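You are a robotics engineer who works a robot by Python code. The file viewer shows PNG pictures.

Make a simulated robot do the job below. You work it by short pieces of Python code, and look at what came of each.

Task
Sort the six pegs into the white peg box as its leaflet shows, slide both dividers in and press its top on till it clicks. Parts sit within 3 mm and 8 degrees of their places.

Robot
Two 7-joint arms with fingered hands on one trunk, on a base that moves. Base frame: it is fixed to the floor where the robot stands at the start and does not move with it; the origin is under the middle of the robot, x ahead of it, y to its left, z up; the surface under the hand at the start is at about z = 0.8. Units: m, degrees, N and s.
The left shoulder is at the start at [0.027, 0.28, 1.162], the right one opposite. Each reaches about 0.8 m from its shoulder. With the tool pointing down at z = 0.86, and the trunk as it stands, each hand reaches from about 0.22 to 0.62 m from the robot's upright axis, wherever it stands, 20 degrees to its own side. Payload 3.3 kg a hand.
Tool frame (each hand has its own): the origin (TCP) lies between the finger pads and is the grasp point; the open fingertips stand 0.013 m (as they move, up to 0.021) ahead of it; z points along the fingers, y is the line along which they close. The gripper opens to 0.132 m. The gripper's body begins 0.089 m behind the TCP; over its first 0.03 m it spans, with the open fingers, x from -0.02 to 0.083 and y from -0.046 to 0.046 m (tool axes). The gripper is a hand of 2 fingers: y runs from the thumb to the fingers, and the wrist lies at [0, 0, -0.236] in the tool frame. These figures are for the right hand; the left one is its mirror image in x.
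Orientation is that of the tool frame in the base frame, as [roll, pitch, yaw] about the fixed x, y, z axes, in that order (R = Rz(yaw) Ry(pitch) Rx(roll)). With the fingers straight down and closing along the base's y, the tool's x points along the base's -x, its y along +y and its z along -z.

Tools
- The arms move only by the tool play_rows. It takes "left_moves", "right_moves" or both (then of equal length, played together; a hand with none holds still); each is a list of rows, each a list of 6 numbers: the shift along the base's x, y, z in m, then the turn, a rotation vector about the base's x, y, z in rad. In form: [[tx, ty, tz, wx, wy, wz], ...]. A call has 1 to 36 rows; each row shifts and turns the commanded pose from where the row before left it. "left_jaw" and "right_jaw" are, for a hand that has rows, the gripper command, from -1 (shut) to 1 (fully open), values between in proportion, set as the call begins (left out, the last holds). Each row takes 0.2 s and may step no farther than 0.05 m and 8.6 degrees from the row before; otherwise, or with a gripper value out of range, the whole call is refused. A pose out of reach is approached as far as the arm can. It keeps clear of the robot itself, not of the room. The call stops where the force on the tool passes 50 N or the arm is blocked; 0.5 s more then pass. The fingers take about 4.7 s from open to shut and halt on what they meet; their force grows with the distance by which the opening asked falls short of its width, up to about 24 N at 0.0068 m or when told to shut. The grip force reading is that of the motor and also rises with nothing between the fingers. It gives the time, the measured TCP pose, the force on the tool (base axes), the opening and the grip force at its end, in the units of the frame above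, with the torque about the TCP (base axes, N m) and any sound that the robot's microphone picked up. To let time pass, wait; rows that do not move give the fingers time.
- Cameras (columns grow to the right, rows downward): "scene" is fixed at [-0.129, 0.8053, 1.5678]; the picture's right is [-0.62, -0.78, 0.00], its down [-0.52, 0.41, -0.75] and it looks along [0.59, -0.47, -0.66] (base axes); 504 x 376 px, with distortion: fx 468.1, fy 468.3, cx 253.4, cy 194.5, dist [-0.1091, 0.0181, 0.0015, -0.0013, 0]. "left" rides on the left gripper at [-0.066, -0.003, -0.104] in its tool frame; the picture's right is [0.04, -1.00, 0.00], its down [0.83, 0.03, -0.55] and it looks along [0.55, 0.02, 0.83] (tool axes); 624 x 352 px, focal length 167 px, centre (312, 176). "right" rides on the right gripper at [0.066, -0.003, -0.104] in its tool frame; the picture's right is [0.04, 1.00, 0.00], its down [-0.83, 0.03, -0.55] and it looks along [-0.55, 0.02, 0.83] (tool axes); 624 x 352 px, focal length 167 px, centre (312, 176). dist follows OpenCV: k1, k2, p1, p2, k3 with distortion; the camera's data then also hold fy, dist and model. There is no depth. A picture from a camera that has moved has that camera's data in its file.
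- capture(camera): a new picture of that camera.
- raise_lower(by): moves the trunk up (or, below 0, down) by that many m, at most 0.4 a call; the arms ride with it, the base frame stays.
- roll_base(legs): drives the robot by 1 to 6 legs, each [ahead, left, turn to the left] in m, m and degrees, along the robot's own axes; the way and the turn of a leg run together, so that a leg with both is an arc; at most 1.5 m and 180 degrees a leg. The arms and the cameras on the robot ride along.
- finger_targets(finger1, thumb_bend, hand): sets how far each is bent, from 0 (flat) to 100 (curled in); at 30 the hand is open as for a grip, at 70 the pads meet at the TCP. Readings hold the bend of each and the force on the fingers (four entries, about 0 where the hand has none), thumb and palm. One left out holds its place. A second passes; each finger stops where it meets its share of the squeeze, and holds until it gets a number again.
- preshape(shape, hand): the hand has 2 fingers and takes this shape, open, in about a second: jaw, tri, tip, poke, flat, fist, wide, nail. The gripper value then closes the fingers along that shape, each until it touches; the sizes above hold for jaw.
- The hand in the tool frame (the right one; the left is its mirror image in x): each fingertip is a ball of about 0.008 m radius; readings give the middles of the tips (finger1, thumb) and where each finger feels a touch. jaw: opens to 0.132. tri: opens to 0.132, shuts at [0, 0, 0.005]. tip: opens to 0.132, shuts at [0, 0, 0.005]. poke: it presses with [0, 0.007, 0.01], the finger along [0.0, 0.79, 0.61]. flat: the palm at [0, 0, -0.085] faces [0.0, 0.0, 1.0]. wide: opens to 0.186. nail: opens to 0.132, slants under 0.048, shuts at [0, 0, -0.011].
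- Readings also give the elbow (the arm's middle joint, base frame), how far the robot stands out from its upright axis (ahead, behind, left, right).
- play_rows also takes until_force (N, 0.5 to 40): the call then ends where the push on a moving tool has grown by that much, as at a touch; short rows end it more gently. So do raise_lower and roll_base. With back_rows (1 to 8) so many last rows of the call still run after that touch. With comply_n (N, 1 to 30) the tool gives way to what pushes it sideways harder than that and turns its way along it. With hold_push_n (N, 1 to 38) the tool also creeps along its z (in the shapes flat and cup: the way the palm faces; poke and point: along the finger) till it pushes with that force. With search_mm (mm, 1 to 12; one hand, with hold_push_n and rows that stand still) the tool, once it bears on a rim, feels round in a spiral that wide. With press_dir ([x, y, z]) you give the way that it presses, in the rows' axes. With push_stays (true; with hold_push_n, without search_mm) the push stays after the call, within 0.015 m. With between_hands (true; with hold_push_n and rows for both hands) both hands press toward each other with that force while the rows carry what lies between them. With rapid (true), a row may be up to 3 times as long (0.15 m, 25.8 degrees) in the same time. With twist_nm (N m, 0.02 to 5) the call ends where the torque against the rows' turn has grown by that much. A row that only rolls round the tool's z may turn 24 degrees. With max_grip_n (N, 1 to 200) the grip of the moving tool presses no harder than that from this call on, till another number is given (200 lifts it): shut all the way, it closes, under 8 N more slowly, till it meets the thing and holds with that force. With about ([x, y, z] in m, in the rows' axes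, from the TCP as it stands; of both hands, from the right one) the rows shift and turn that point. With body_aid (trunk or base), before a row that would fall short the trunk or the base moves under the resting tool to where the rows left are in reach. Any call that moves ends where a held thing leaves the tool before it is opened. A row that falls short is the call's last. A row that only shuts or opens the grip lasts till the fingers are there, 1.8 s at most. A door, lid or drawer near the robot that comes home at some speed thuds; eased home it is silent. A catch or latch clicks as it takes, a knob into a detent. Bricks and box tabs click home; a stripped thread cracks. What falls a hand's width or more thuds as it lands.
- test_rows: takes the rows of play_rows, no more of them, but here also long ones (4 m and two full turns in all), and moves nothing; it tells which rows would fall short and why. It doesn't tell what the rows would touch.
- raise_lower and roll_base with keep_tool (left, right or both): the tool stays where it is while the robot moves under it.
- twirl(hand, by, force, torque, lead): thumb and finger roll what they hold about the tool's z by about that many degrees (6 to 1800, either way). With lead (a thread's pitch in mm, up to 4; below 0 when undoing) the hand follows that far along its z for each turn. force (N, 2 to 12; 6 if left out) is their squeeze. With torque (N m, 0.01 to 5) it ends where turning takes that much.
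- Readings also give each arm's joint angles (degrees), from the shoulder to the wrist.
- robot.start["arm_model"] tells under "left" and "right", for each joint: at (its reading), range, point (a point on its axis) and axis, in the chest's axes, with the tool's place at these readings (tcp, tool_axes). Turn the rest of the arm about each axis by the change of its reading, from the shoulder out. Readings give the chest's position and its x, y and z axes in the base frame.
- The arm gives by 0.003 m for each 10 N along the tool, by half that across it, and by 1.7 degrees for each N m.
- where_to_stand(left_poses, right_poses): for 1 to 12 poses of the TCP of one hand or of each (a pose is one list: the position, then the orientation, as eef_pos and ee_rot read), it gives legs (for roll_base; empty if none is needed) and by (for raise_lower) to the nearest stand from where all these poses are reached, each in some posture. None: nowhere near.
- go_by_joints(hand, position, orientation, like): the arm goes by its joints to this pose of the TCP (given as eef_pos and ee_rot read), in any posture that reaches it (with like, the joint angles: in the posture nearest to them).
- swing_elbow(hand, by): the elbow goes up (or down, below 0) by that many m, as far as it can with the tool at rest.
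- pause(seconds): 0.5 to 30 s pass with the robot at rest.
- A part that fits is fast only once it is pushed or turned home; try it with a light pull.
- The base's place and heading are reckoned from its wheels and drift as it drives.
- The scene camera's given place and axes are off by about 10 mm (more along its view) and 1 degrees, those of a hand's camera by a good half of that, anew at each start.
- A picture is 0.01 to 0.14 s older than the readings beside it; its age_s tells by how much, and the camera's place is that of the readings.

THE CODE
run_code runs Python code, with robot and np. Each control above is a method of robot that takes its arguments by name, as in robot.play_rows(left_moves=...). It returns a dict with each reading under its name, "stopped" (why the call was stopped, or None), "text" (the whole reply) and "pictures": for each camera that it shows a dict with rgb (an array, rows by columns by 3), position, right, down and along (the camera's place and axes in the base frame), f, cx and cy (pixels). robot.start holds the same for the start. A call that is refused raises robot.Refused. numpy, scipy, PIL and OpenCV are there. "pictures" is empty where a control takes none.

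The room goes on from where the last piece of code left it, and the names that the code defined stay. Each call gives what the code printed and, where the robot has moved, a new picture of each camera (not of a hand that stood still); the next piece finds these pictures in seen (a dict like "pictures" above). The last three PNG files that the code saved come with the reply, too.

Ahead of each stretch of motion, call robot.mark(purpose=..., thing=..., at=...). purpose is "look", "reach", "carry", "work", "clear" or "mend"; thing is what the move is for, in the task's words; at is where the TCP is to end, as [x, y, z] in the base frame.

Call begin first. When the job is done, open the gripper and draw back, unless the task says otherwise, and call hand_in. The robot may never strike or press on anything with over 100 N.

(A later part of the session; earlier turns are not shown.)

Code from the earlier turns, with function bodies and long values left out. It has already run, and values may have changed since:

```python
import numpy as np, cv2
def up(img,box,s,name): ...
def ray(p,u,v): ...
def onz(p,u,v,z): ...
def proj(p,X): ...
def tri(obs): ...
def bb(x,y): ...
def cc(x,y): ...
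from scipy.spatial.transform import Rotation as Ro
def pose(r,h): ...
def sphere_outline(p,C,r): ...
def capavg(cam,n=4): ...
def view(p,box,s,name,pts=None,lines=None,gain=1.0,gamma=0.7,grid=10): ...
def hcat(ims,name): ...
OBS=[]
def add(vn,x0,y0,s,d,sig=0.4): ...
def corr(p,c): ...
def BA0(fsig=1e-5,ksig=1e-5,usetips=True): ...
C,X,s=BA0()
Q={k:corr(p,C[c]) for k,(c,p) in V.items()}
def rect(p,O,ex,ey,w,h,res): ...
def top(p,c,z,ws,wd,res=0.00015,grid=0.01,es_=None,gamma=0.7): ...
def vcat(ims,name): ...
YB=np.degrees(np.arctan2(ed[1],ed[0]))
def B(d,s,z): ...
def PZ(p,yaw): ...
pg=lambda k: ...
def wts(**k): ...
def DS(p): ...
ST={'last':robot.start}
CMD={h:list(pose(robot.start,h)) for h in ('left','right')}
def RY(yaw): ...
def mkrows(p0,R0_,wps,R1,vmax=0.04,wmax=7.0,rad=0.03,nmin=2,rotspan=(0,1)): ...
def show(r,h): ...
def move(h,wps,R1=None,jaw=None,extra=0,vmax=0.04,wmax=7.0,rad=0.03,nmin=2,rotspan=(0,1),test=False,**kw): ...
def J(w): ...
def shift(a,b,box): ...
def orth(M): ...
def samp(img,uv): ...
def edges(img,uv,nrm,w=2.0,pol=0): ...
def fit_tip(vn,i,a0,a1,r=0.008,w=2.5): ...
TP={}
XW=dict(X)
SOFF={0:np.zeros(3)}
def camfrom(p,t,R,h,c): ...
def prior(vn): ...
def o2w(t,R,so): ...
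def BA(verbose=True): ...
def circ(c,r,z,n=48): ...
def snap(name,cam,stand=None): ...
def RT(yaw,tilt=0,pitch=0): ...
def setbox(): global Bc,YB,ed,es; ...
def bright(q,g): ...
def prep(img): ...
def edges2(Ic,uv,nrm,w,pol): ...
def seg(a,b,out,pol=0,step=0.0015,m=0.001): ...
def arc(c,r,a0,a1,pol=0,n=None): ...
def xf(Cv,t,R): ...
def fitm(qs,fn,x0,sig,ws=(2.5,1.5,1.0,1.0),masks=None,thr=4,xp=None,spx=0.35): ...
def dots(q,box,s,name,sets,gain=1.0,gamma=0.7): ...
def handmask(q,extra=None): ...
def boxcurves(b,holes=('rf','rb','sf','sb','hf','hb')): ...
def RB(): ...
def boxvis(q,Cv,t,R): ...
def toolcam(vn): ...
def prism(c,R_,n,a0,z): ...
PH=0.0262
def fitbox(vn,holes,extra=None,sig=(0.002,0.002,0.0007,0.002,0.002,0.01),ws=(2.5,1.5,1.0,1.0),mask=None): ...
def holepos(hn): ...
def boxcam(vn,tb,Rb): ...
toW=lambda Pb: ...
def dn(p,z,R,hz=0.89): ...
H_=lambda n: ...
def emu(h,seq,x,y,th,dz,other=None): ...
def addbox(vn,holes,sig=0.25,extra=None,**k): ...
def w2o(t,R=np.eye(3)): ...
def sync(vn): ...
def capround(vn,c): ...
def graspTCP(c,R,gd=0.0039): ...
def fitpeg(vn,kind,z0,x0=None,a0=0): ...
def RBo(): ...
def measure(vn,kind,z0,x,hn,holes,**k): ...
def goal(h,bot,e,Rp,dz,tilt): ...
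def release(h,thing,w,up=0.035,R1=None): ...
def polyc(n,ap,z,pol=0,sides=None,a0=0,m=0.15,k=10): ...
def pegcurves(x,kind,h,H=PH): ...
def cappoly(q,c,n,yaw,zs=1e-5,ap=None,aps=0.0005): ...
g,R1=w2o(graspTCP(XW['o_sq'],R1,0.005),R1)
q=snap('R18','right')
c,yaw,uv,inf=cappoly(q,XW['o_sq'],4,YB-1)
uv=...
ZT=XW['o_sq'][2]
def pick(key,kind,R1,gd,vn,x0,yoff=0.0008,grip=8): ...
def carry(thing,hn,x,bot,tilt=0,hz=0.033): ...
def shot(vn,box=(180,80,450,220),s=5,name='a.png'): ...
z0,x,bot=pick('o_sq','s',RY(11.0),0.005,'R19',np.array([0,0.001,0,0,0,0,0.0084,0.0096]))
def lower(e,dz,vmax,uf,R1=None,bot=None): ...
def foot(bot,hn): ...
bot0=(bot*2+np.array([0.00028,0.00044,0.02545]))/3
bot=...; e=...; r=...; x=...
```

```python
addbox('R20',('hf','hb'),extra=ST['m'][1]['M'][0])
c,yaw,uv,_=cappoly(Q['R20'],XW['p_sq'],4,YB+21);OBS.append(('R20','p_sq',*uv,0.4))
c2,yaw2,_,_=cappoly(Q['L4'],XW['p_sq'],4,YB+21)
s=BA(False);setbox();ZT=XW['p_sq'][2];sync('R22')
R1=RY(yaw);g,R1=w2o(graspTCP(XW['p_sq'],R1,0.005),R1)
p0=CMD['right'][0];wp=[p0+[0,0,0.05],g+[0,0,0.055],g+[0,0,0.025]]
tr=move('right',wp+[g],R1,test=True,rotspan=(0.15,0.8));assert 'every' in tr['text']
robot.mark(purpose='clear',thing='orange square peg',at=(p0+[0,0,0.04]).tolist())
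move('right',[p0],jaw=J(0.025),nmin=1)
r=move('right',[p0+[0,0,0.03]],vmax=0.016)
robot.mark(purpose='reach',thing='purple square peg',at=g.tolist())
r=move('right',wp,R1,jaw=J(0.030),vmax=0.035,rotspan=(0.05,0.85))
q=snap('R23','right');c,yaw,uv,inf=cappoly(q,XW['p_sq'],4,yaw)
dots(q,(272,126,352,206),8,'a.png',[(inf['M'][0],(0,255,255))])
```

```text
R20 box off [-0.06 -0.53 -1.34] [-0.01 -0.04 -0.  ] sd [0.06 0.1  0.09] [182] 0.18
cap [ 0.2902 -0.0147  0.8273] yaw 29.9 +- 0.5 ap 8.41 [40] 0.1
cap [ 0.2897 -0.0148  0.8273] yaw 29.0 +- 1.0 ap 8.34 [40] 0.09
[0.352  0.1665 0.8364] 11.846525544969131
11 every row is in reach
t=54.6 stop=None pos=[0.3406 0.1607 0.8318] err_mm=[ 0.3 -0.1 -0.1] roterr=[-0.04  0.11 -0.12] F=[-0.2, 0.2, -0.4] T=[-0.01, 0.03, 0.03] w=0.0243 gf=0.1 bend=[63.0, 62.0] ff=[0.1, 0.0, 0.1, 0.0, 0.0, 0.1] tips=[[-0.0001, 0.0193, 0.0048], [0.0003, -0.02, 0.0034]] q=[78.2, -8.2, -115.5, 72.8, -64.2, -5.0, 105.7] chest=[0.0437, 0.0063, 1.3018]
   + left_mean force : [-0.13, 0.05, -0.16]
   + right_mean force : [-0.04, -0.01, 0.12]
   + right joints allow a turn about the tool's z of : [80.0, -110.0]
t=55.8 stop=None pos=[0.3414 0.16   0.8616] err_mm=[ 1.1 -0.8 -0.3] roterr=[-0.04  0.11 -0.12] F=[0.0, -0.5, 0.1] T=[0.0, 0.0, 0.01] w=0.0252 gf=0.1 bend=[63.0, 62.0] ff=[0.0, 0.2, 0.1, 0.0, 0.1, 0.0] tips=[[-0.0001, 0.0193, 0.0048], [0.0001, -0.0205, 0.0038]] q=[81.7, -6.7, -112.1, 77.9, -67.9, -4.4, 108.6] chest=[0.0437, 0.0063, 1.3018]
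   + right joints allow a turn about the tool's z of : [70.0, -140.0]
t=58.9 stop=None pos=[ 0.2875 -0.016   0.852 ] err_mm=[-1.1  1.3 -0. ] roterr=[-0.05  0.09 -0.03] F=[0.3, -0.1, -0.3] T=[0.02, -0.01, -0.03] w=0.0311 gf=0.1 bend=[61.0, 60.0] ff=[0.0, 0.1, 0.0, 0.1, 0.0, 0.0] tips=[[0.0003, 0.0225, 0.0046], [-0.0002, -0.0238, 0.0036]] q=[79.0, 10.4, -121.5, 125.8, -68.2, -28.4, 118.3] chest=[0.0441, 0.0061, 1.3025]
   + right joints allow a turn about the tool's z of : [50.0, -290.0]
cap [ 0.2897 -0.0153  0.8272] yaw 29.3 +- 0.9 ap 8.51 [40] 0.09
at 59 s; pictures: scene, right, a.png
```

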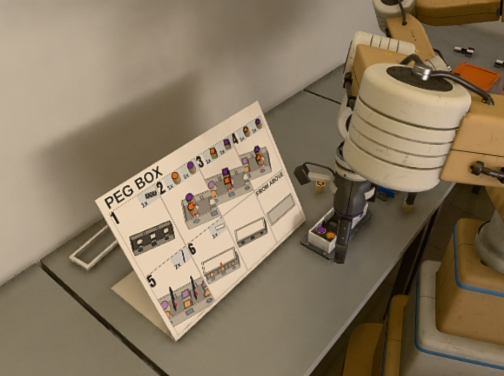

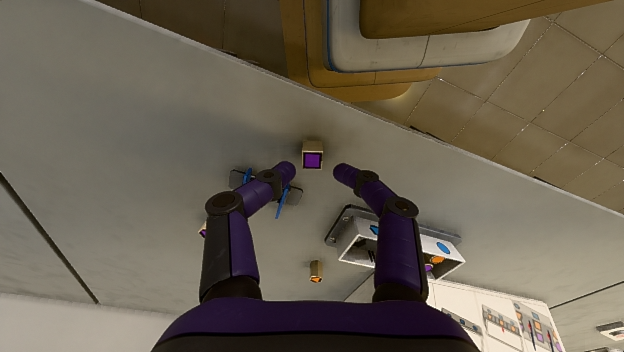

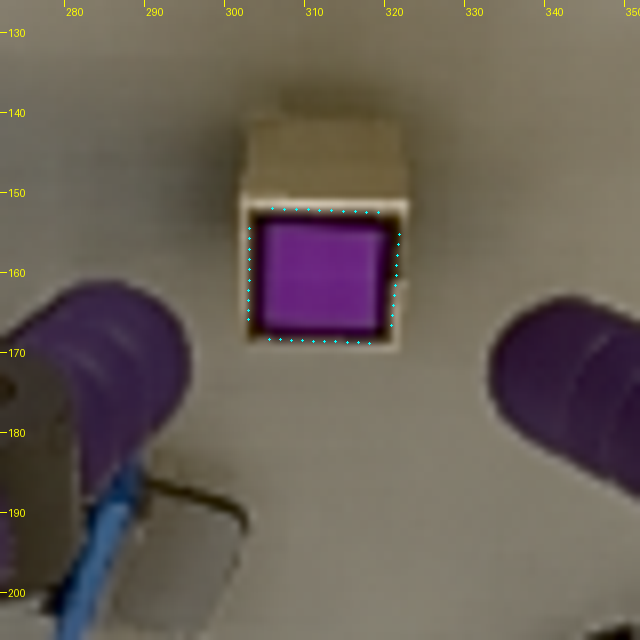

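```python
OBS.append(('R23','p_sq',*uv,0.2));s=BA(False);setbox();ZT=XW['p_sq'][2];sync('R23')
z0,x,bot=pick('p_sq','s',RY(29.5),0.005,'R24',np.array([0,0.0004,0,0,0,0,0.0084,0.0096]),yoff=0.0004);botA=bot.copy()
carry('purple square peg','sb',x,bot)
x,bot,e,Rp=measure('R25','s',z0,x,'sb',('hf','hb'));shot('R25')
qb=boxcam('R25',*ST['m'][2:]);c0=holepos('sf');c0[2]=-0.006;cappoly(qb,c0,4,0);
```

```text
[0.352  0.1665 0.8364] 11.840383195730306
t=60.1 stop=None pos=[ 0.2891 -0.0187  0.8272] err_mm=[ 0.4 -0.9  0.3] roterr=[-0.05  0.09  0.33] F=[-0.6, 0.1, -0.1] T=[-0.01, 0.0, -0.02] w=0.0311 gf=0.1 bend=[61.0, 60.0] ff=[0.0, 0.0, 0.0, 0.0, 0.1, 0.0] tips=[[0.0003, 0.0225, 0.0046], [-0.0002, -0.0238, 0.0036]] q=[75.0, 11.4, -123.2, 121.0, -65.4, -31.2, 112.5] chest=[0.0441, 0.006, 1.3025]
   + right joints allow a turn about the tool's z of : [60.0, -290.0]
t=61.4 stop=None pos=[ 0.2893 -0.0186  0.8269] err_mm=[ 0.6 -0.8 -0. ] roterr=[0.04 0.14 0.33] F=[0.4, -0.5, -0.5] T=[-0.04, -0.03, -0.01] w=0.016 gf=7.9 bend=[66.0, 65.0] ff=[6.4, 0.0, 0.1, 0.0, 6.4, 0.0] tips=[[-0.0002, 0.0142, 0.0044], [0.0004, -0.0157, 0.0039]] q=[75.0, 11.4, -123.2, 121.0, -65.3, -31.3, 112.4] chest=[0.0441, 0.006, 1.3025]
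   + left_mean force : [0.13, 0.07, 0.12]
   + right_mean force : [0.05, -0.1, 0.05]
   + right_touch : [[0.0008, 0.0086, 0.0058], [-0.0006, -0.0102, 0.0043]]
   + right joints allow a turn about the tool's z of : [60.0, -290.0]
z0 -0.00019999999999997792 -0.00017869342932023776
R24 peg top [-0.39 -0.61 -0.19] rot [-0.9  0.1  0.7] [8.48 9.7 ] [74] 0.1 bottom [-0.35 -0.21 26.  ]
12 every row is in reach
t=64.8 stop=None pos=[0.3633 0.1645 0.8714] err_mm=[-0.2 -1.8 -0.2] roterr=[-0.1  -0.13  0.02] F=[0.1, -0.1, -0.3] T=[0.02, 0.0, 0.01] w=0.0154 gf=8.2 bend=[66.0, 65.0] ff=[6.9, 0.0, 0.0, 0.0, 7.0, 0.1] tips=[[-0.0001, 0.0149, 0.0047], [0.0004, -0.0157, 0.0039]] q=[84.2, -6.5, -113.4, 74.7, -67.5, -0.3, 104.9] chest=[0.0437, 0.0063, 1.3014]
   + right_touch : [[0.0001, 0.009, 0.0052], [-0.0002, -0.0106, 0.0043]]
   + right joints allow a turn about the tool's z of : [80.0, -140.0]
R25 peg top [-0.25 -0.3  -0.19] rot [-0.7  0.4  1. ] [8.6  9.74] [74] 0.11 bottom [-0.07  0.02 26.01]
R25 box off [-0.33 -0.5  -1.05] [ 0.03  0.   -0.02] sd [0.04 0.09 0.08] [231] 0.19
foot-hole (d,s,z) mm [-0.53 -0.9  33.98] peg rot in box [-0.3  0.2 -0.2] tool [11.5 -0.4 36.3]
cap [-0.0124 -0.0001 -0.006 ] yaw -2.2 +- 0.9 ap 8.35 [39] 0.1
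at 65 s; pictures: scene, right, c.png, a.png
```

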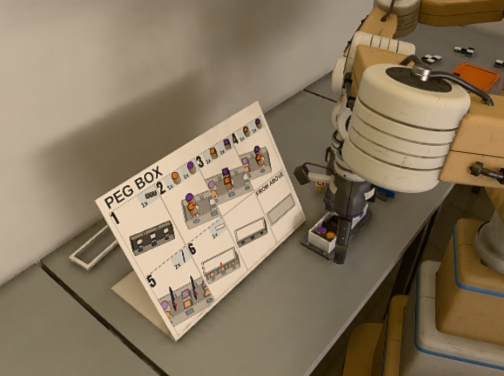

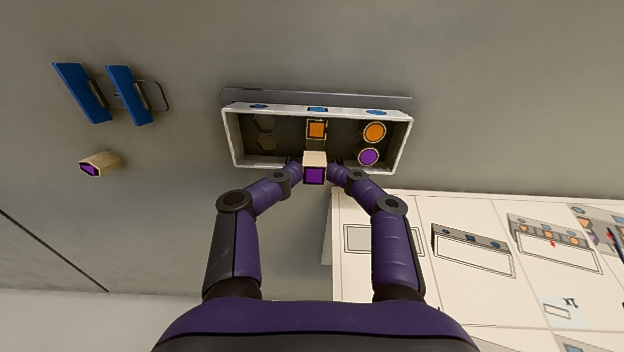

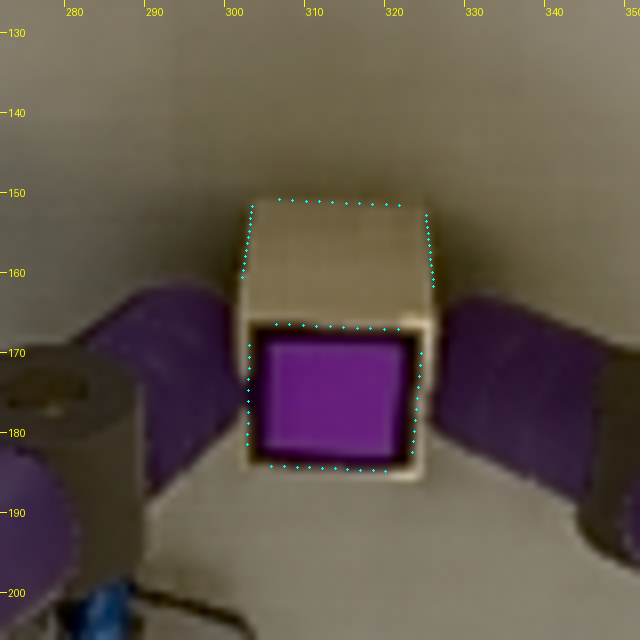

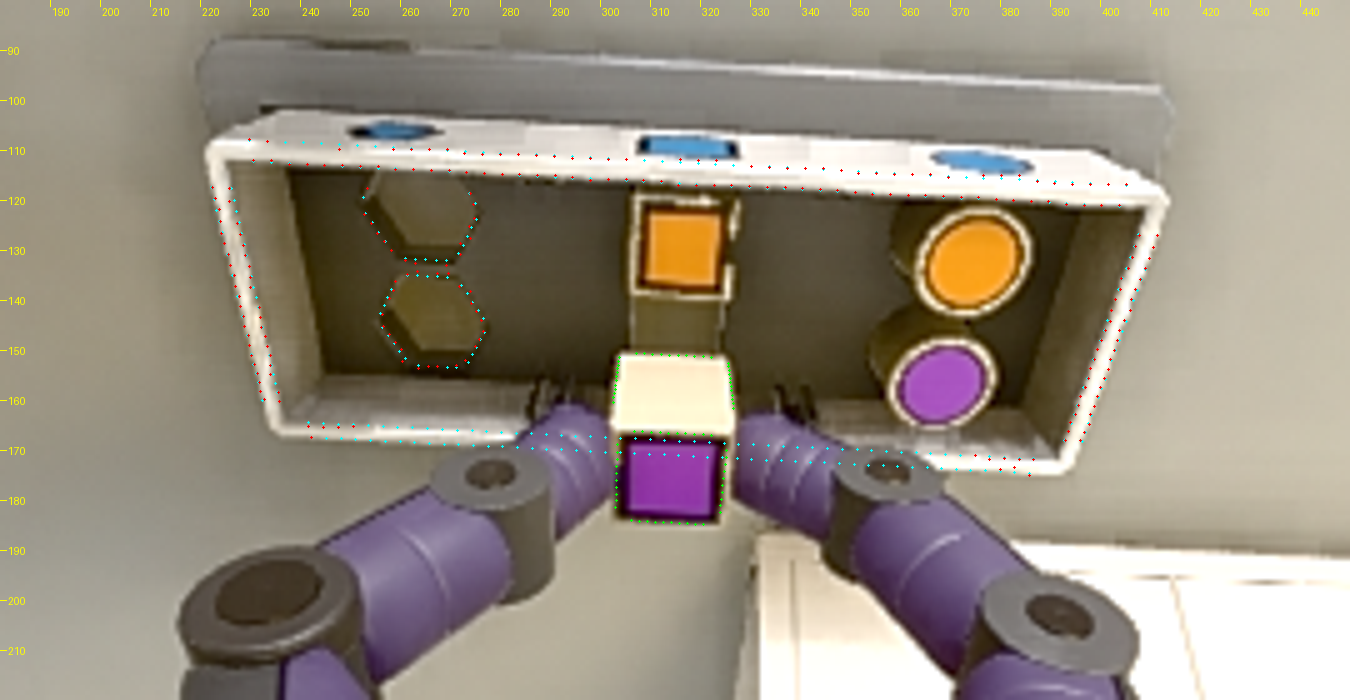

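```python
bot0=(2*bot+botA)/3;xk=x.copy()
r=lower(foot(bot0,'sb'),0.0045,0.008,4)
x,bot,e,Rp=measure('R26','s',z0,xk,'sb',('hf','hb'));e=foot(bot0,'sb')
if r['stopped'] is None and np.abs(e[:2]).max()<0.0012:
    r=lower(e,-0.0055,0.003,5)
    x,bot,e,Rp=measure('R27','s',z0,xk,'sb',('hf','hb'));shot('R27',s=4);e=foot(bot0,'sb')
```

```text
foot (kept in-hand pose) [-0.44 -0.97 33.98]
t=66.7 stop=None pos=[0.3645 0.166  0.8418] err_mm=[ 0.8 -1.4 -0.4] roterr=[-0.1  -0.13  0.02] F=[0.0, -0.4, -0.2] T=[0.03, -0.02, -0.01] w=0.0154 gf=7.8 bend=[66.0, 65.0] ff=[7.1, 0.0, 0.0, 0.0, 7.1, 0.1] tips=[[-0.0001, 0.0149, 0.0047], [0.0004, -0.0157, 0.0039]] q=[80.2, -8.1, -116.0, 68.8, -64.6, -1.1, 101.6] chest=[0.0437, 0.0063, 1.3014]
   + right_touch : [[-0.0001, 0.0093, 0.0048], [0.0001, -0.0103, 0.0042]]
   + right joints allow a turn about the tool's z of : [80.0, -120.0]
R26 peg top [-0.03 -0.28 -0.19] rot [-0.6  1.8  1.3] [8.52 9.62] [71] 0.15 bottom [ 0.79  0.01 26.  ]
R26 box off [-0.06 -0.16 -0.66] [ 0.01 -0.03 -0.01] sd [0.04 0.11 0.06] [211] 0.19
foot-hole (d,s,z) mm [-0.38 -0.14  3.81] peg rot in box [-0.4  1.6 -0.6] tool [12.5  0.3  6.1]
foot (kept in-hand pose) [ 0.57 -0.19  3.8 ]
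t=68.2 stop=None pos=[0.3648 0.165  0.8331] err_mm=[ 1.7 -2.5  0.3] roterr=[-0.1  -0.13  0.02] F=[-0.3, -0.3, 1.1] T=[0.0, -0.03, 0.03] w=0.0154 gf=7.4 bend=[66.0, 65.0] ff=[6.8, 0.0, 0.0, 0.1, 7.0, 0.0] tips=[[-0.0001, 0.0149, 0.0047], [0.0004, -0.0157, 0.0039]] q=[78.9, -8.7, -116.7, 67.1, -63.7, -1.4, 100.8] chest=[0.0437, 0.0064, 1.3014]
   + right_touch : [[0.0001, 0.0089, 0.0051], [0.0001, -0.0098, 0.0045]]
   + right joints allow a turn about the tool's z of : [90.0, -110.0]
R27 peg top [ 0.06 -0.23 -0.19] rot [0.9 0.4 1.6] [8.54 9.62] [60] 0.18 bottom [ 0.25 -0.65 26.01]
R27 box off [ 0.88 -0.96 -0.41] [ 0.01 -0.06  0.  ] sd [0.04 0.11 0.05] [210] 0.19
foot-hole (d,s,z) mm [-1.06 -0.31 -5.36] peg rot in box [-2.   0.3 -0.9] tool [11.3  0.8 -3.1]
foot (kept in-hand pose) [-0.64  0.29 -5.37]
at 68 s; pictures: scene, right, a.png
```

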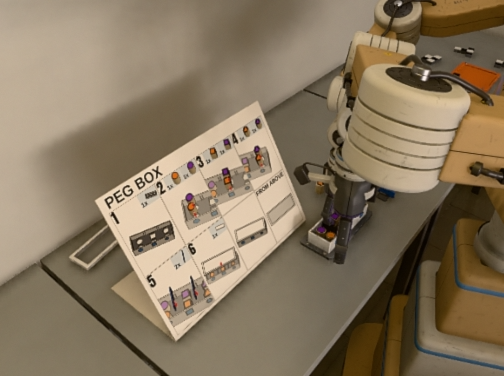

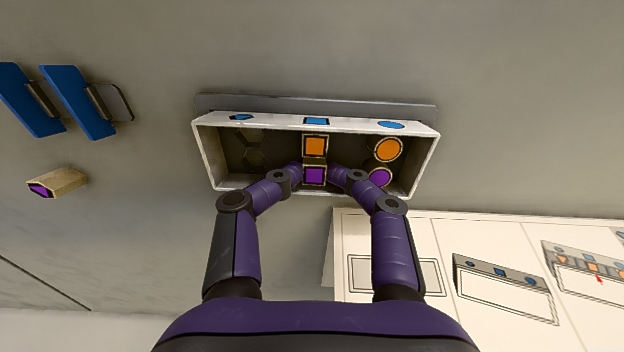

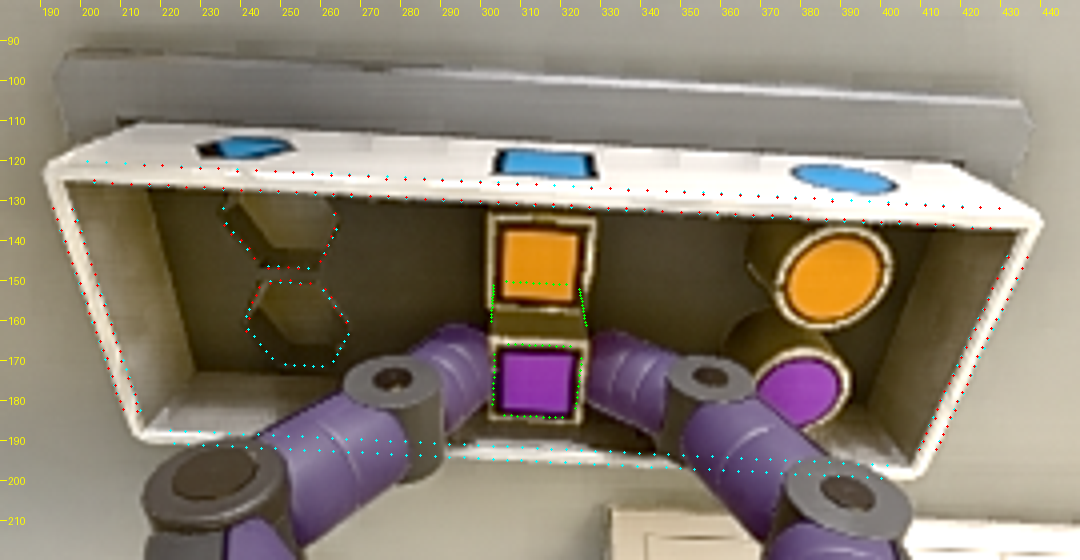

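```python
def RG(yaw,tilt): return Ro.from_rotvec([0,0,np.radians(yaw-YB)]).as_matrix()@RT(YB,tilt)
def nextpeg(old,new,key,R1,gd,wrel,wopen):
    g,R1=w2o(graspTCP(XW[key],R1,gd),R1)
    p0=CMD['right'][0];wp=[p0+[0,0,0.05],g+[0,0,0.055],g+[0,0,0.025]]
    tr=move('right',wp+[g],R1,test=True,rotspan=(0.15,0.8));assert 'every' in tr['text']
    robot.mark(purpose='clear',thing=old,at=(p0+[0,0,0.03]).tolist())
    move('right',[p0],jaw=J(wrel),nmin=1)
    move('right',[p0+[0,0,0.03]],vmax=0.016)
    snap('Rup','right')
    robot.mark(purpose='reach',thing=new,at=g.tolist())
    return move('right',wp,R1,jaw=J(wopen),vmax=0.035,rotspan=(0.05,0.9))
sync('R27')
nextpeg('purple square peg','orange hex peg','o_hex',RG(48,-5),0.004,0.025,0.033)
q=snap('R28','right');c,yaw,uv,inf=cappoly(q,XW['o_hex'],6,48)
dots(q,(272,126,352,206),8,'a.png',[(inf['M'][0],(0,255,255))])
tb,Rb,ib=fitbox('Rup',('hf','hb'));qb=boxcam('Rup',tb,Rb);c0=holepos('sb');c0[2]=-0.006;cappoly(qb,c0,4,0);view(qb,(200,80,440,200),4,'b.png')
```

```text
12 every row is in reach
t=69.3 stop=None pos=[0.3648 0.1651 0.8334] err_mm=[ 0.8 -0.6  0.5] roterr=[ 0.01  0.05 -0.07] F=[-0.3, 0.0, 0.1] T=[-0.03, 0.03, -0.02] w=0.0242 gf=0.1 bend=[63.0, 62.0] ff=[0.0, 0.1, 0.0, 0.0, 0.0, 0.0] tips=[[-0.0003, 0.0203, 0.0047], [0.0002, -0.0213, 0.0043]] q=[78.9, -8.7, -116.6, 67.2, -63.7, -1.4, 100.8] chest=[0.0436, 0.0063, 1.3014]
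   + left_mean force : [-0.27, 0.0, -0.13]
   + right_mean force : [0.07, 0.19, 0.11]
   + right joints allow a turn about the tool's z of : [90.0, -110.0]
t=70.4 stop=None pos=[0.363  0.1659 0.8626] err_mm=[-1.   0.2 -0.3] roterr=[ 0.01  0.05 -0.07] F=[-0.2, -0.5, 0.4] T=[0.02, 0.03, 0.02] w=0.0242 gf=0.1 bend=[63.0, 62.0] ff=[0.0, 0.0, 0.1, 0.0, 0.0, 0.1] tips=[[-0.0003, 0.0203, 0.0047], [0.0002, -0.0213, 0.0043]] q=[83.3, -7.1, -114.9, 73.2, -66.0, -0.2, 104.4] chest=[0.0436, 0.0063, 1.3018]
   + right joints allow a turn about the tool's z of : [80.0, -130.0]
t=72.7 stop=None pos=[0.4719 0.1013 0.8531] err_mm=[0.3 0.1 0.2] roterr=[-0.29  0.27 -0.07] F=[-0.2, 0.5, -1.0] T=[0.01, -0.03, -0.03] w=0.0328 gf=0.1 bend=[60.0, 60.0] ff=[0.1, 0.0, 0.0, 0.0, 0.0, 0.0] tips=[[0.0, 0.0233, 0.0043], [-0.0003, -0.0252, 0.0041]] q=[88.3, 3.7, -127.2, 74.5, -57.7, 5.1, 60.7] chest=[0.0442, 0.0059, 1.3013]
   + right joints allow a turn about the tool's z of : [130.0, -240.0]
cap [0.4723 0.1051 0.8272] yaw 49.0 +- 1.2 ap 8.84 [60] 0.09
Rup box off [-0.27  0.37 -1.05] [-0.01 -0.03 -0.04] sd [0.04 0.1  0.07] [226] 0.18
cap [ 0.013  0.    -0.006] yaw 0.5 +- 1.0 ap 8.32 [40] 0.1
at 73 s; pictures: scene, right, a.png, b.png
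```

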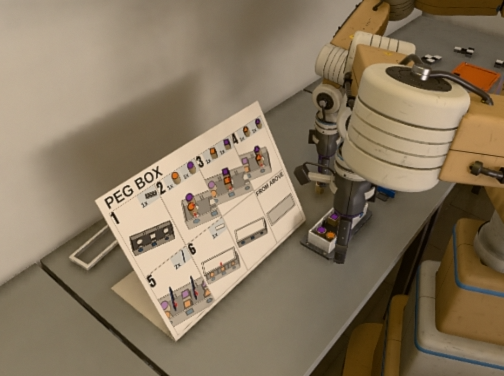

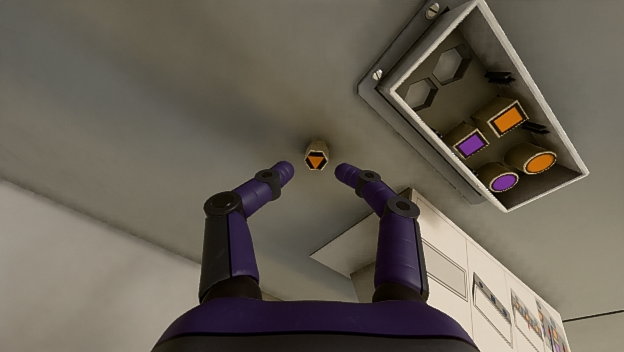

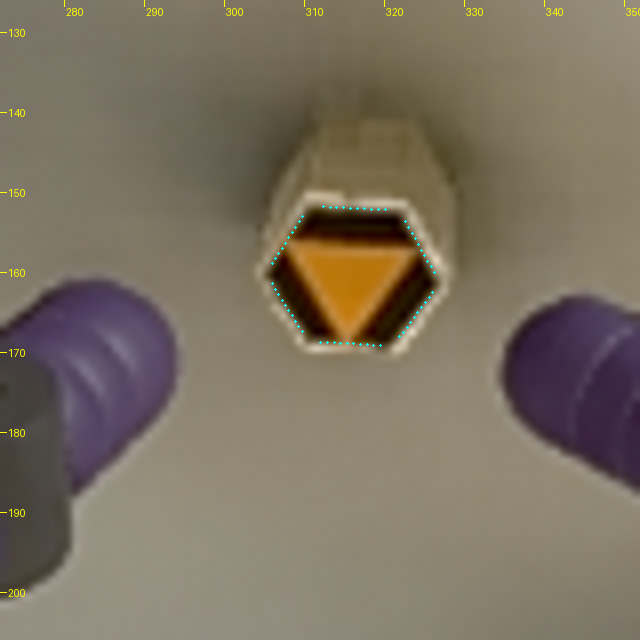

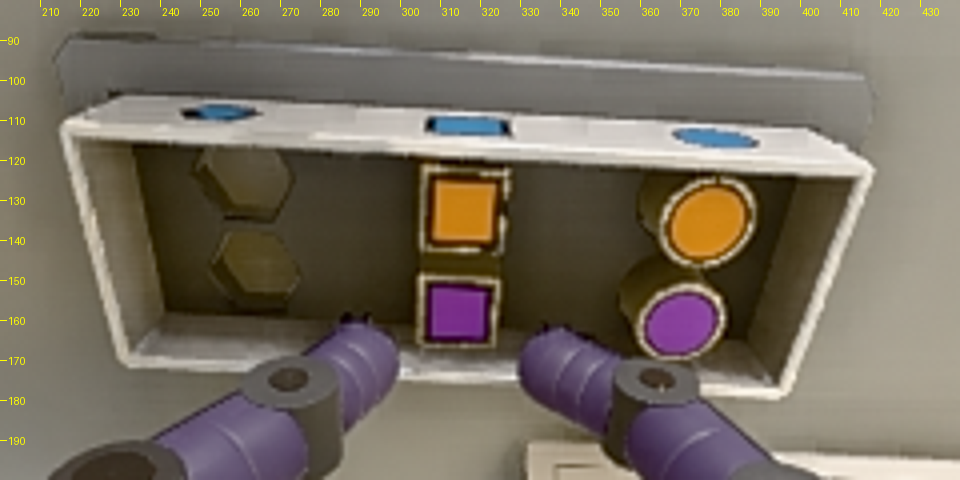

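```python
OBS.append(('R28','o_hex',*uv,0.2));addbox('R28',('hf','hb'));s=BA(False);setbox();ZT=XW['o_hex'][2];sync('R28');print(ZT,C['right'])
z0,x,bot=pick('o_hex','h',RG(48.4,-5),0.0038,'R29',np.array([0,0.0,0,np.radians(-5),0,0,0.0089,0.0103]),yoff=0.0003);botA=bot.copy()
```

```text
R28 box off [-0.51  0.5  -0.4 ] [ 0.05 -0.03  0.08] sd [0.03 0.06 0.09] [330] 0.2
[0.352  0.1665 0.8364] 11.834496218497883
0.8272024203101479 [-0.0005 -0.0003 -0.0115  0.0114 -0.0078  0.0048]
t=74.0 stop=None pos=[0.4707 0.0999 0.8282] err_mm=[-1.1 -1.1 -0. ] roterr=[-0.07 -0.07 -0.18] F=[0.2, 0.8, -0.8] T=[0.02, 0.0, 0.03] w=0.0328 gf=0.1 bend=[60.0, 60.0] ff=[0.0, 0.0, 0.1, 0.0, 0.0, 0.1] tips=[[0.0, 0.0233, 0.0043], [-0.0003, -0.0252, 0.0041]] q=[83.8, 3.6, -126.0, 70.6, -57.4, 2.2, 57.4] chest=[0.0452, 0.0059, 1.3021]
   + right joints allow a turn about the tool's z of : [140.0, -240.0]
t=75.3 stop=None pos=[0.4708 0.1004 0.8278] err_mm=[-1.  -0.6 -0.4] roterr=[ 0.01 -0.14 -0.08] F=[0.0, -0.4, 0.0] T=[-0.03, -0.03, -0.01] w=0.0204 gf=8.1 bend=[65.0, 64.0] ff=[7.1, 0.1, 0.1, 0.0, 7.0, 0.0] tips=[[0.0004, 0.0158, 0.0047], [0.0002, -0.0176, 0.0039]] q=[83.8, 3.5, -126.1, 70.3, -57.3, 2.3, 57.3] chest=[0.0452, 0.006, 1.3022]
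   + left_mean force : [0.18, -0.03, -0.22]
   + right_mean force : [0.06, 0.07, 0.18]
   + right_touch : [[-0.0012, 0.0121, 0.0057], [-0.0017, -0.0117, 0.0037]]
   + right joints allow a turn about the tool's z of : [140.0, -240.0]
z0 0.0010144601472513836 0.0006021068243987442
R29 peg top [-1.35 -0.09  0.81] rot [-3.7  0.2  1.4] [ 8.95 10.16] [69] 0.1 bottom [-1.26  1.62 26.95]
at 75 s; pictures: scene, right, c.png
```

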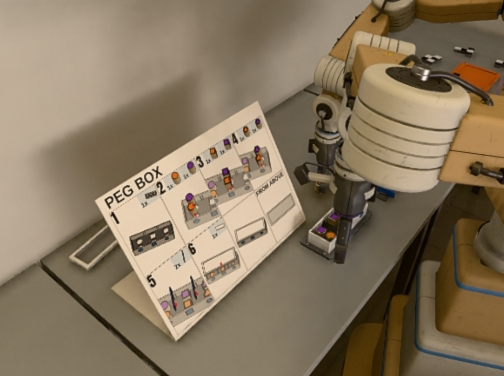

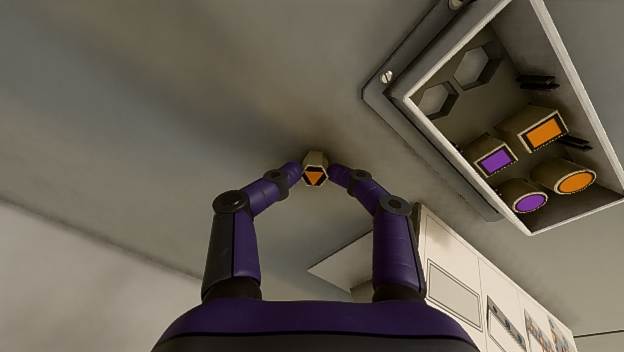

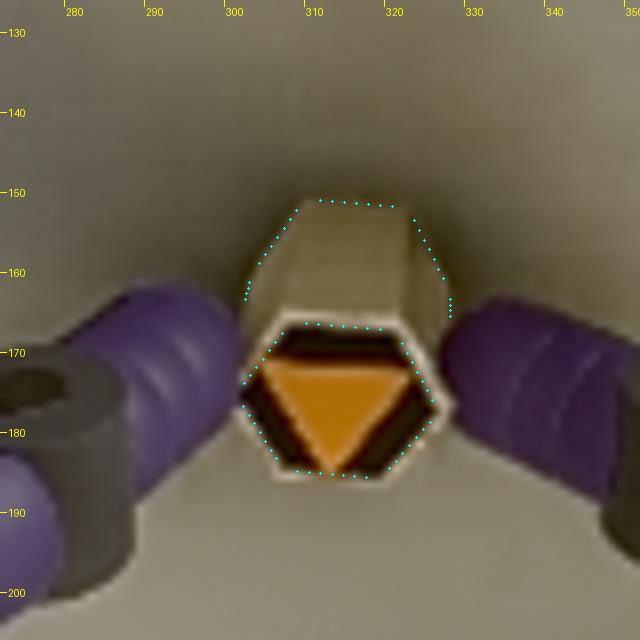

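```python
carry('orange hex peg','hf',x,bot,tilt=-7.5)
x,bot,e,Rp=measure('R30','h',z0,x,'hf',('hf','hb'));shot('R30',box=(250,90,500,220),s=6)
```

```text
11 every row is in reach
t=78.0 stop=None pos=[0.3464 0.1109 0.8717] err_mm=[-2.  -0.5 -0.8] roterr=[-0.09  0.15  0.07] F=[0.6, 0.1, -0.7] T=[0.0, 0.01, 0.01] w=0.0199 gf=7.5 bend=[64.0, 64.0] ff=[6.7, 0.1, 0.0, 0.0, 6.8, 0.0] tips=[[0.0004, 0.0158, 0.0047], [-0.0001, -0.0175, 0.0038]] q=[86.7, -10.2, -119.3, 79.7, -71.4, 5.8, 112.2] chest=[0.043, 0.0056, 1.3024]
   + right_touch : [[-0.0013, 0.012, 0.0057], [-0.0016, -0.0112, 0.0035]]
   + right joints allow a turn about the tool's z of : [60.0, -100.0]
R30 peg top [-1.3   0.31  0.8 ] rot [-3.2  0.5  1.7] [ 9.01 10.3 ] [71] 0.1 bottom [-1.08  1.8  26.96]
R30 box off [-0.79 -1.3  -0.76] [-0.01 -0.   -0.03] sd [0.08 0.11 0.15] [156] 0.18
foot-hole (d,s,z) mm [-1.31  1.43 33.18] peg rot in box [-8.   0.5 -0.1] tool [-14.9 -49.1  36.3]
at 78 s; pictures: scene, right, a.png
```

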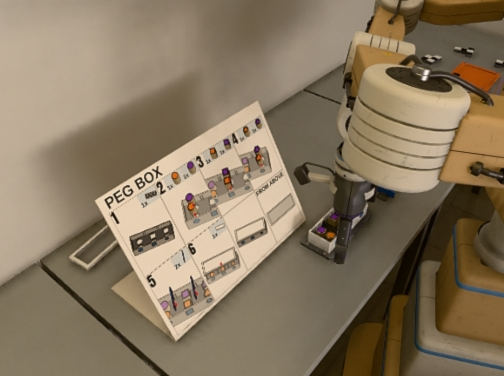

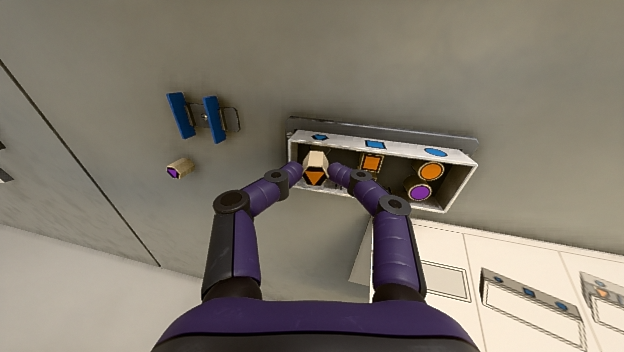

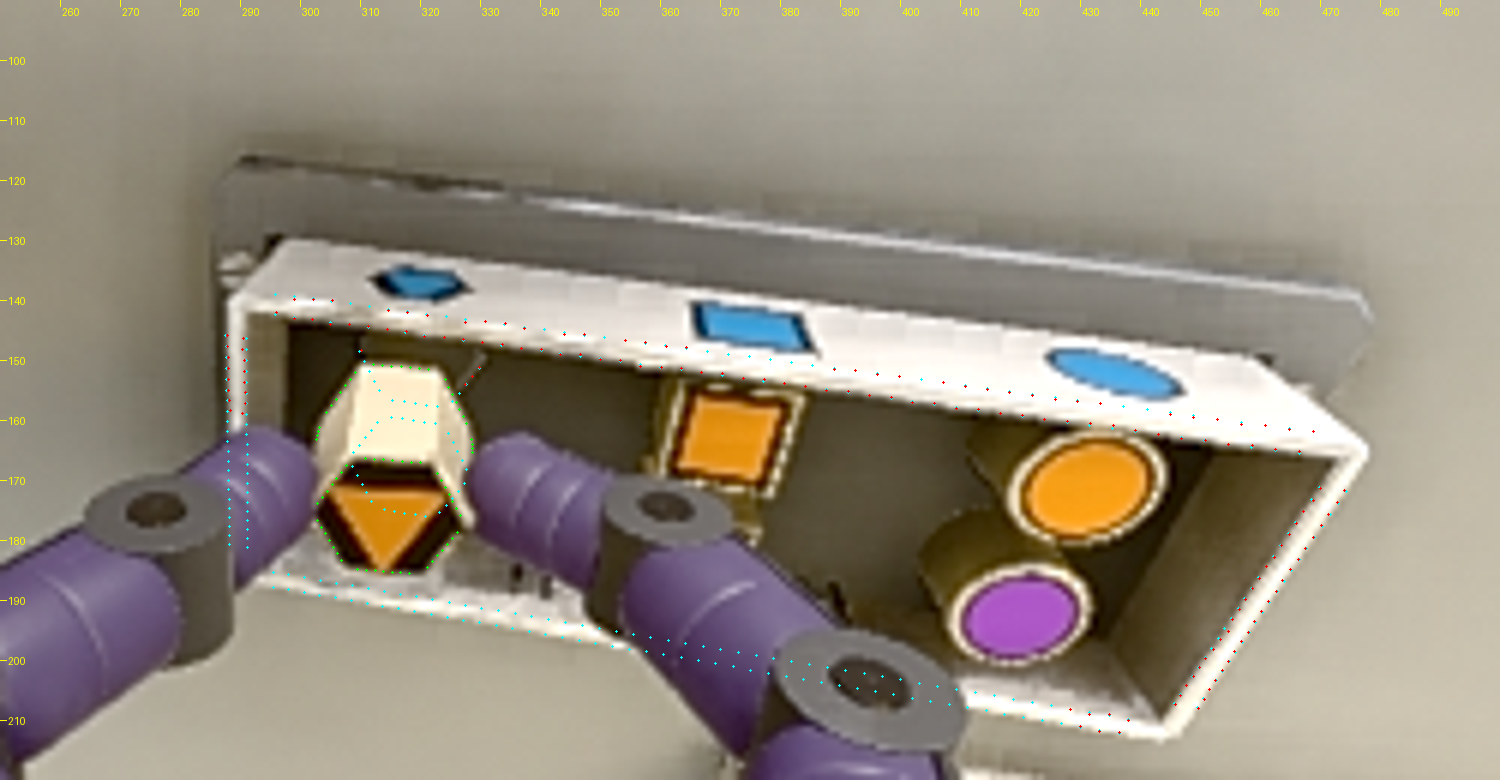

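```python
bot0=(3*bot+botA)/4;xk=x.copy()
r=lower(foot(bot0,'hf'),0.0045,0.008,4)
x,bot,e,Rp=measure('R31','h',z0,xk,'hf',());e=foot(bot0,'hf');shot('R31',box=(260,110,540,260),s=5)
if r['stopped'] is None and np.abs(e[:2]).max()<0.0012:
    r=lower(e+[0,0.00015,0],-0.0038,0.003,6)
    x,bot,e,Rp=measure('R32','h',z0,xk,'hf',());shot('R32',box=(260,110,400,230),s=6,name='b.png');e=foot(bot0,'hf')
```

```text
foot (kept in-hand pose) [-1.26  1.39 33.19]
t=79.8 stop=None pos=[0.3505 0.1083 0.8429] err_mm=[ 0.6 -2.  -0.9] roterr=[ 0.19 -0.2   0.16] F=[-0.9, -0.7, -0.7] T=[0.0, 0.01, 0.0] w=0.0199 gf=8.4 bend=[64.0, 64.0] ff=[6.8, 0.0, 0.1, 0.0, 6.9, 0.0] tips=[[0.0004, 0.0158, 0.0047], [-0.0001, -0.0175, 0.0038]] q=[82.7, -10.9, -122.0, 75.6, -69.0, 3.6, 110.1] chest=[0.043, 0.0056, 1.3024]
   + right_touch : [[-0.0019, 0.0123, 0.0044], [-0.0012, -0.0112, 0.004]]
   + right joints allow a turn about the tool's z of : [70.0, -80.0]
R31 peg top [-1.21  0.3   0.81] rot [-3.9  2.3  2. ] [ 9.01 10.22] [60] 0.12 bottom [-0.18  2.08 26.93]
R31 box off [ 0.79 -1.37 -0.84] [-0.03 -0.03 -0.14] sd [0.09 0.16 0.15] [163] 0.18
foot-hole (d,s,z) mm [-0.36 -1.08  4.66] peg rot in box [-7.2  2.  -0.5] tool [-13.1 -52.    7.8]
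foot (kept in-hand pose) [ 0.6  -1.38  4.69]
at 80 s; pictures: scene, right, a.png
```

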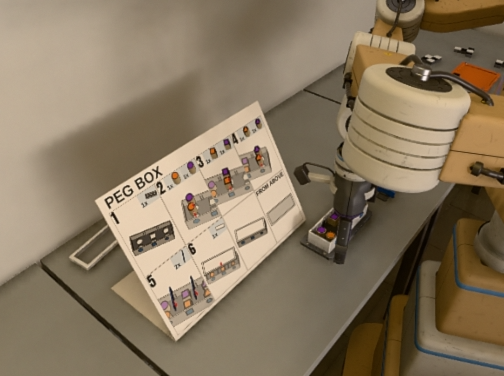

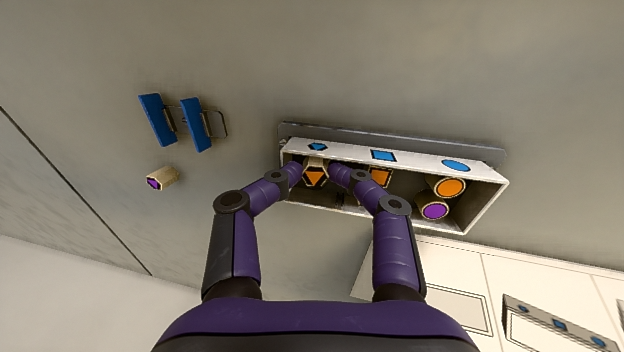

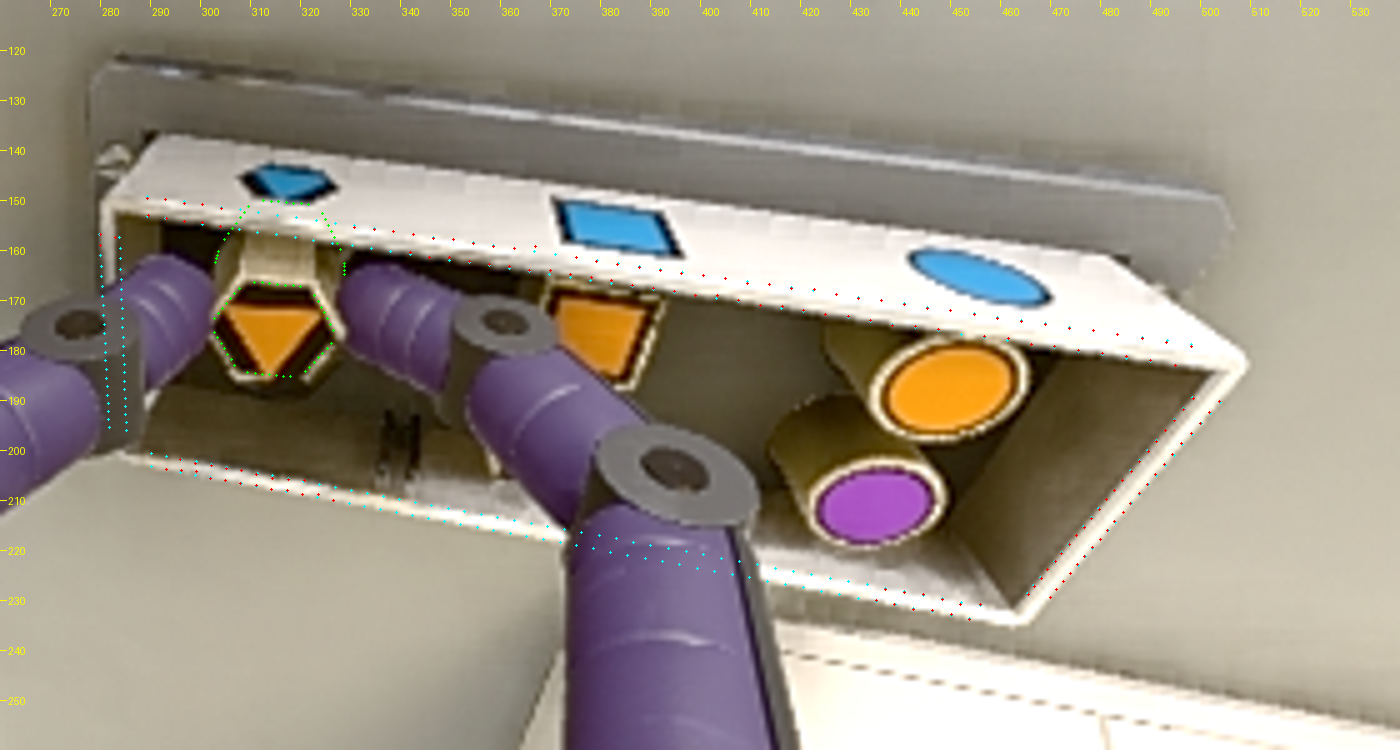

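```python
r=lower(e+[0,0.0001,0],-0.0038,0.0025,6)
x,bot,e,Rp=measure('R32','h',z0,xk,'hf',());shot('R32',box=(260,110,400,230),s=6,name='b.png');e=foot(bot0,'hf')
```

```text
t=81.3 stop=None pos=[0.3485 0.1115 0.8353] err_mm=[-0.6  0.1  0. ] roterr=[ 0.09 -0.22  0.16] F=[-0.1, -1.4, 0.8] T=[-0.02, -0.01, 0.0] w=0.0199 gf=7.8 bend=[65.0, 64.0] ff=[6.0, 0.0, 0.0, 0.1, 7.8, 0.1] tips=[[0.0004, 0.0158, 0.0047], [0.0003, -0.0184, 0.0039]] q=[81.5, -11.9, -122.8, 73.4, -68.5, 3.5, 109.1] chest=[0.043, 0.0054, 1.3024]
   + right_touch : [[-0.0009, 0.0116, 0.0052], [-0.0009, -0.012, 0.0033]]
   + right joints allow a turn about the tool's z of : [70.0, -70.0]
R32 peg top [-1.28  0.14  0.81] rot [-2.6 -4.4  2.7] [ 8.78 10.22] [56] 0.12 bottom [-3.3   1.29 26.91]
R32 box off [ 0.34 -0.2  -0.54] [-0.01 -0.02 -0.11] sd [0.16 0.29 0.23] [154] 0.18
foot-hole (d,s,z) mm [ 1.8   0.14 -3.34] peg rot in box [-8.5 -4.7 -0.5] tool [-14.1 -50.   -0.4]
foot (kept in-hand pose) [-0.38  0.52 -3.48]
at 81 s; pictures: scene, right, b.png
```

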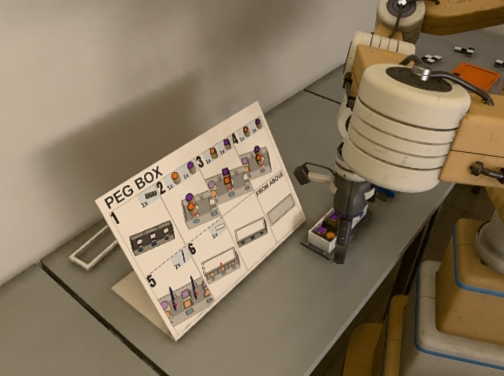

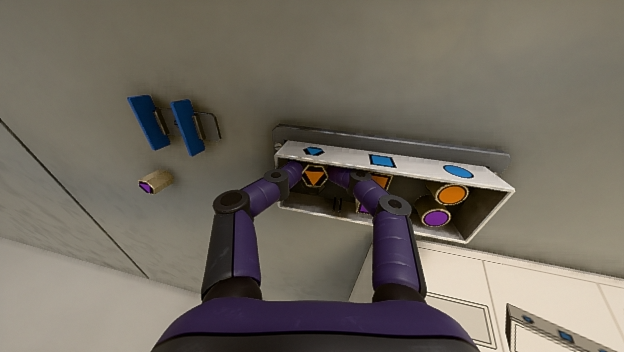

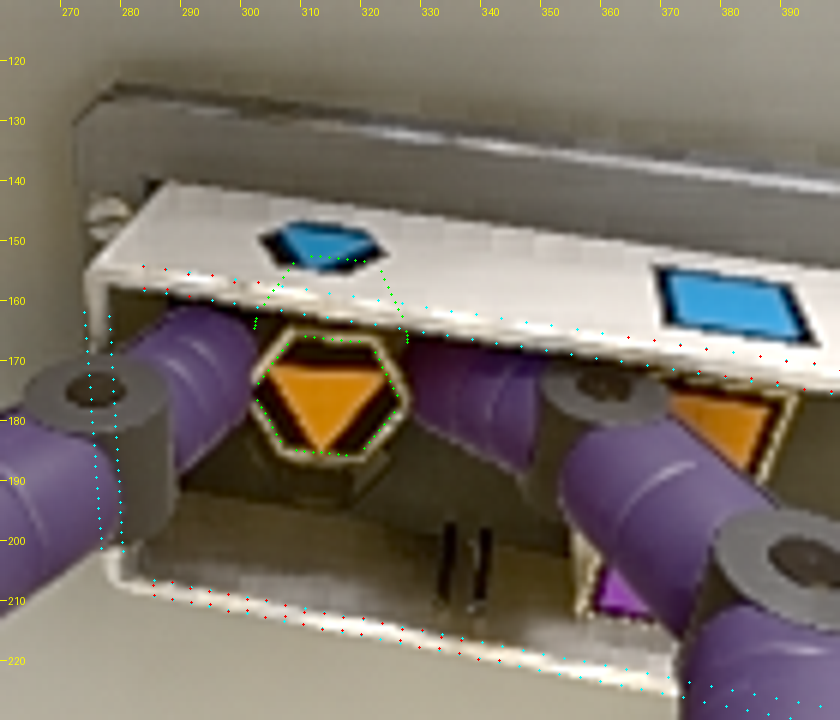

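```python
r=release('right','orange hex peg',0.028,up=0.032)
snap('R33','right');tb,Rb,ib=addbox('R33',());qb=boxcam('R33',tb,Rb);c0=holepos('hf');c0[2]=-0.006
c,yaw,_,_=cappoly(qb,c0,6,0);view(qb,(260,100,500,220),5,'b.png')
ok=np.abs(c-c0).max()<0.0012;print(ok)
if ok:
    for vn in ['R25','R30','R33']:
        c,yaw,uv,_=cappoly(Q[vn],XW['p_hex'],6,14);
    s=BA(False);setbox();ZT=XW['p_hex'][2];sync('R33')
    R1=RG(14,-5);g,R1=w2o(graspTCP(XW['p_hex'],R1,0.004),R1)
    robot.mark(purpose='reach',thing='purple hex peg',at=g.tolist())
    r=move('right',[g+[0,0,0.05],g+[0,0,0.025]],R1,jaw=J(0.033),vmax=0.04)
    q=snap('R34','right');c,yaw,uv,inf=cappoly(q,XW['p_hex'],6,14)
    dots(q,(272,126,352,206),8,'a.png',[(inf['M'][0],(0,255,255))])
```

```text
t=82.6 stop=None pos=[0.3481 0.1117 0.8352] err_mm=[-1.   0.3 -0.1] roterr=[ 0.19 -0.2   0.16] F=[0.3, 1.0, 1.8] T=[0.03, 0.02, 0.02] w=0.0269 gf=0.1 bend=[62.0, 62.0] ff=[0.8, 0.0, 0.1, 0.0, 0.5, 0.0] tips=[[-0.0001, 0.0212, 0.006], [-0.0003, -0.0204, 0.0038]] q=[81.5, -11.7, -122.7, 73.6, -68.4, 3.4, 109.2] chest=[0.043, 0.0056, 1.3024]
   + left_mean force : [-0.05, 0.33, -0.1]
   + right_mean force : [0.39, -0.4, 0.66]
   + right_touch : [[0.0001, 0.0411, -0.0036], [-0.0001, -0.0297, 0.0048]]
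   + right joints allow a turn about the tool's z of : [70.0, -70.0]
t=83.9 stop=None pos=[0.3472 0.1107 0.8656] err_mm=[-1.9 -0.7 -1.7] roterr=[ 0.19 -0.2   0.16] F=[0.1, 0.9, -0.1] T=[0.03, -0.04, -0.02] w=0.0293 gf=0.1 bend=[62.0, 61.0] ff=[0.1, 0.1, 0.1, 0.0, 0.1, 0.0] tips=[[0.0001, 0.0216, 0.005], [-0.0001, -0.0232, 0.0045]] q=[85.6, -10.0, -119.0, 79.1, -71.8, 4.4, 111.7] chest=[0.043, 0.0056, 1.3024]
   + right joints allow a turn about the tool's z of : [60.0, -100.0]
R33 box off [-1.19 -0.67 -1.74] [-0.02 -0.03 -0.1 ] sd [0.07 0.11 0.14] [157] 0.1
cap [-0.0128 -0.0542 -0.006 ] yaw 2.1 +- 1.3 ap 8.82 [58] 0.1
True
cap [ 0.4494 -0.0732  0.8271] yaw 13.4 +- 1.6 ap 8.83 [60] 0.1
cap [ 0.4492 -0.074   0.8271] yaw 15.0 +- 2.1 ap 8.64 [60] 0.09
cap [ 0.4478 -0.0726  0.8271] yaw 13.4 +- 2.1 ap 8.79 [60] 0.1
[0.3519 0.1665 0.8364] 11.832788963127125
t=86.8 stop=None pos=[ 0.4484 -0.0776  0.8535] err_mm=[ 0.3 -0.4  0.6] roterr=[-0.53  0.08 -0.48] F=[0.2, 0.2, -0.2] T=[0.01, -0.05, -0.02] w=0.0342 gf=0.0 bend=[60.0, 60.0] ff=[0.0, 0.0, 0.1, 0.0, 0.0, 0.0] tips=[[-0.0002, 0.0235, 0.0048], [-0.0002, -0.0251, 0.0042]] q=[87.3, 36.1, -125.0, 112.2, -61.6, -15.0, 95.2] chest=[0.0449, 0.0043, 1.3]
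   + right joints allow a turn about the tool's z of : [80.0, -270.0]
cap [ 0.451  -0.0737  0.8271] yaw 13.7 +- 1.2 ap 8.87 [60] 0.09
at 87 s; pictures: scene, right, b.png, a.png
```

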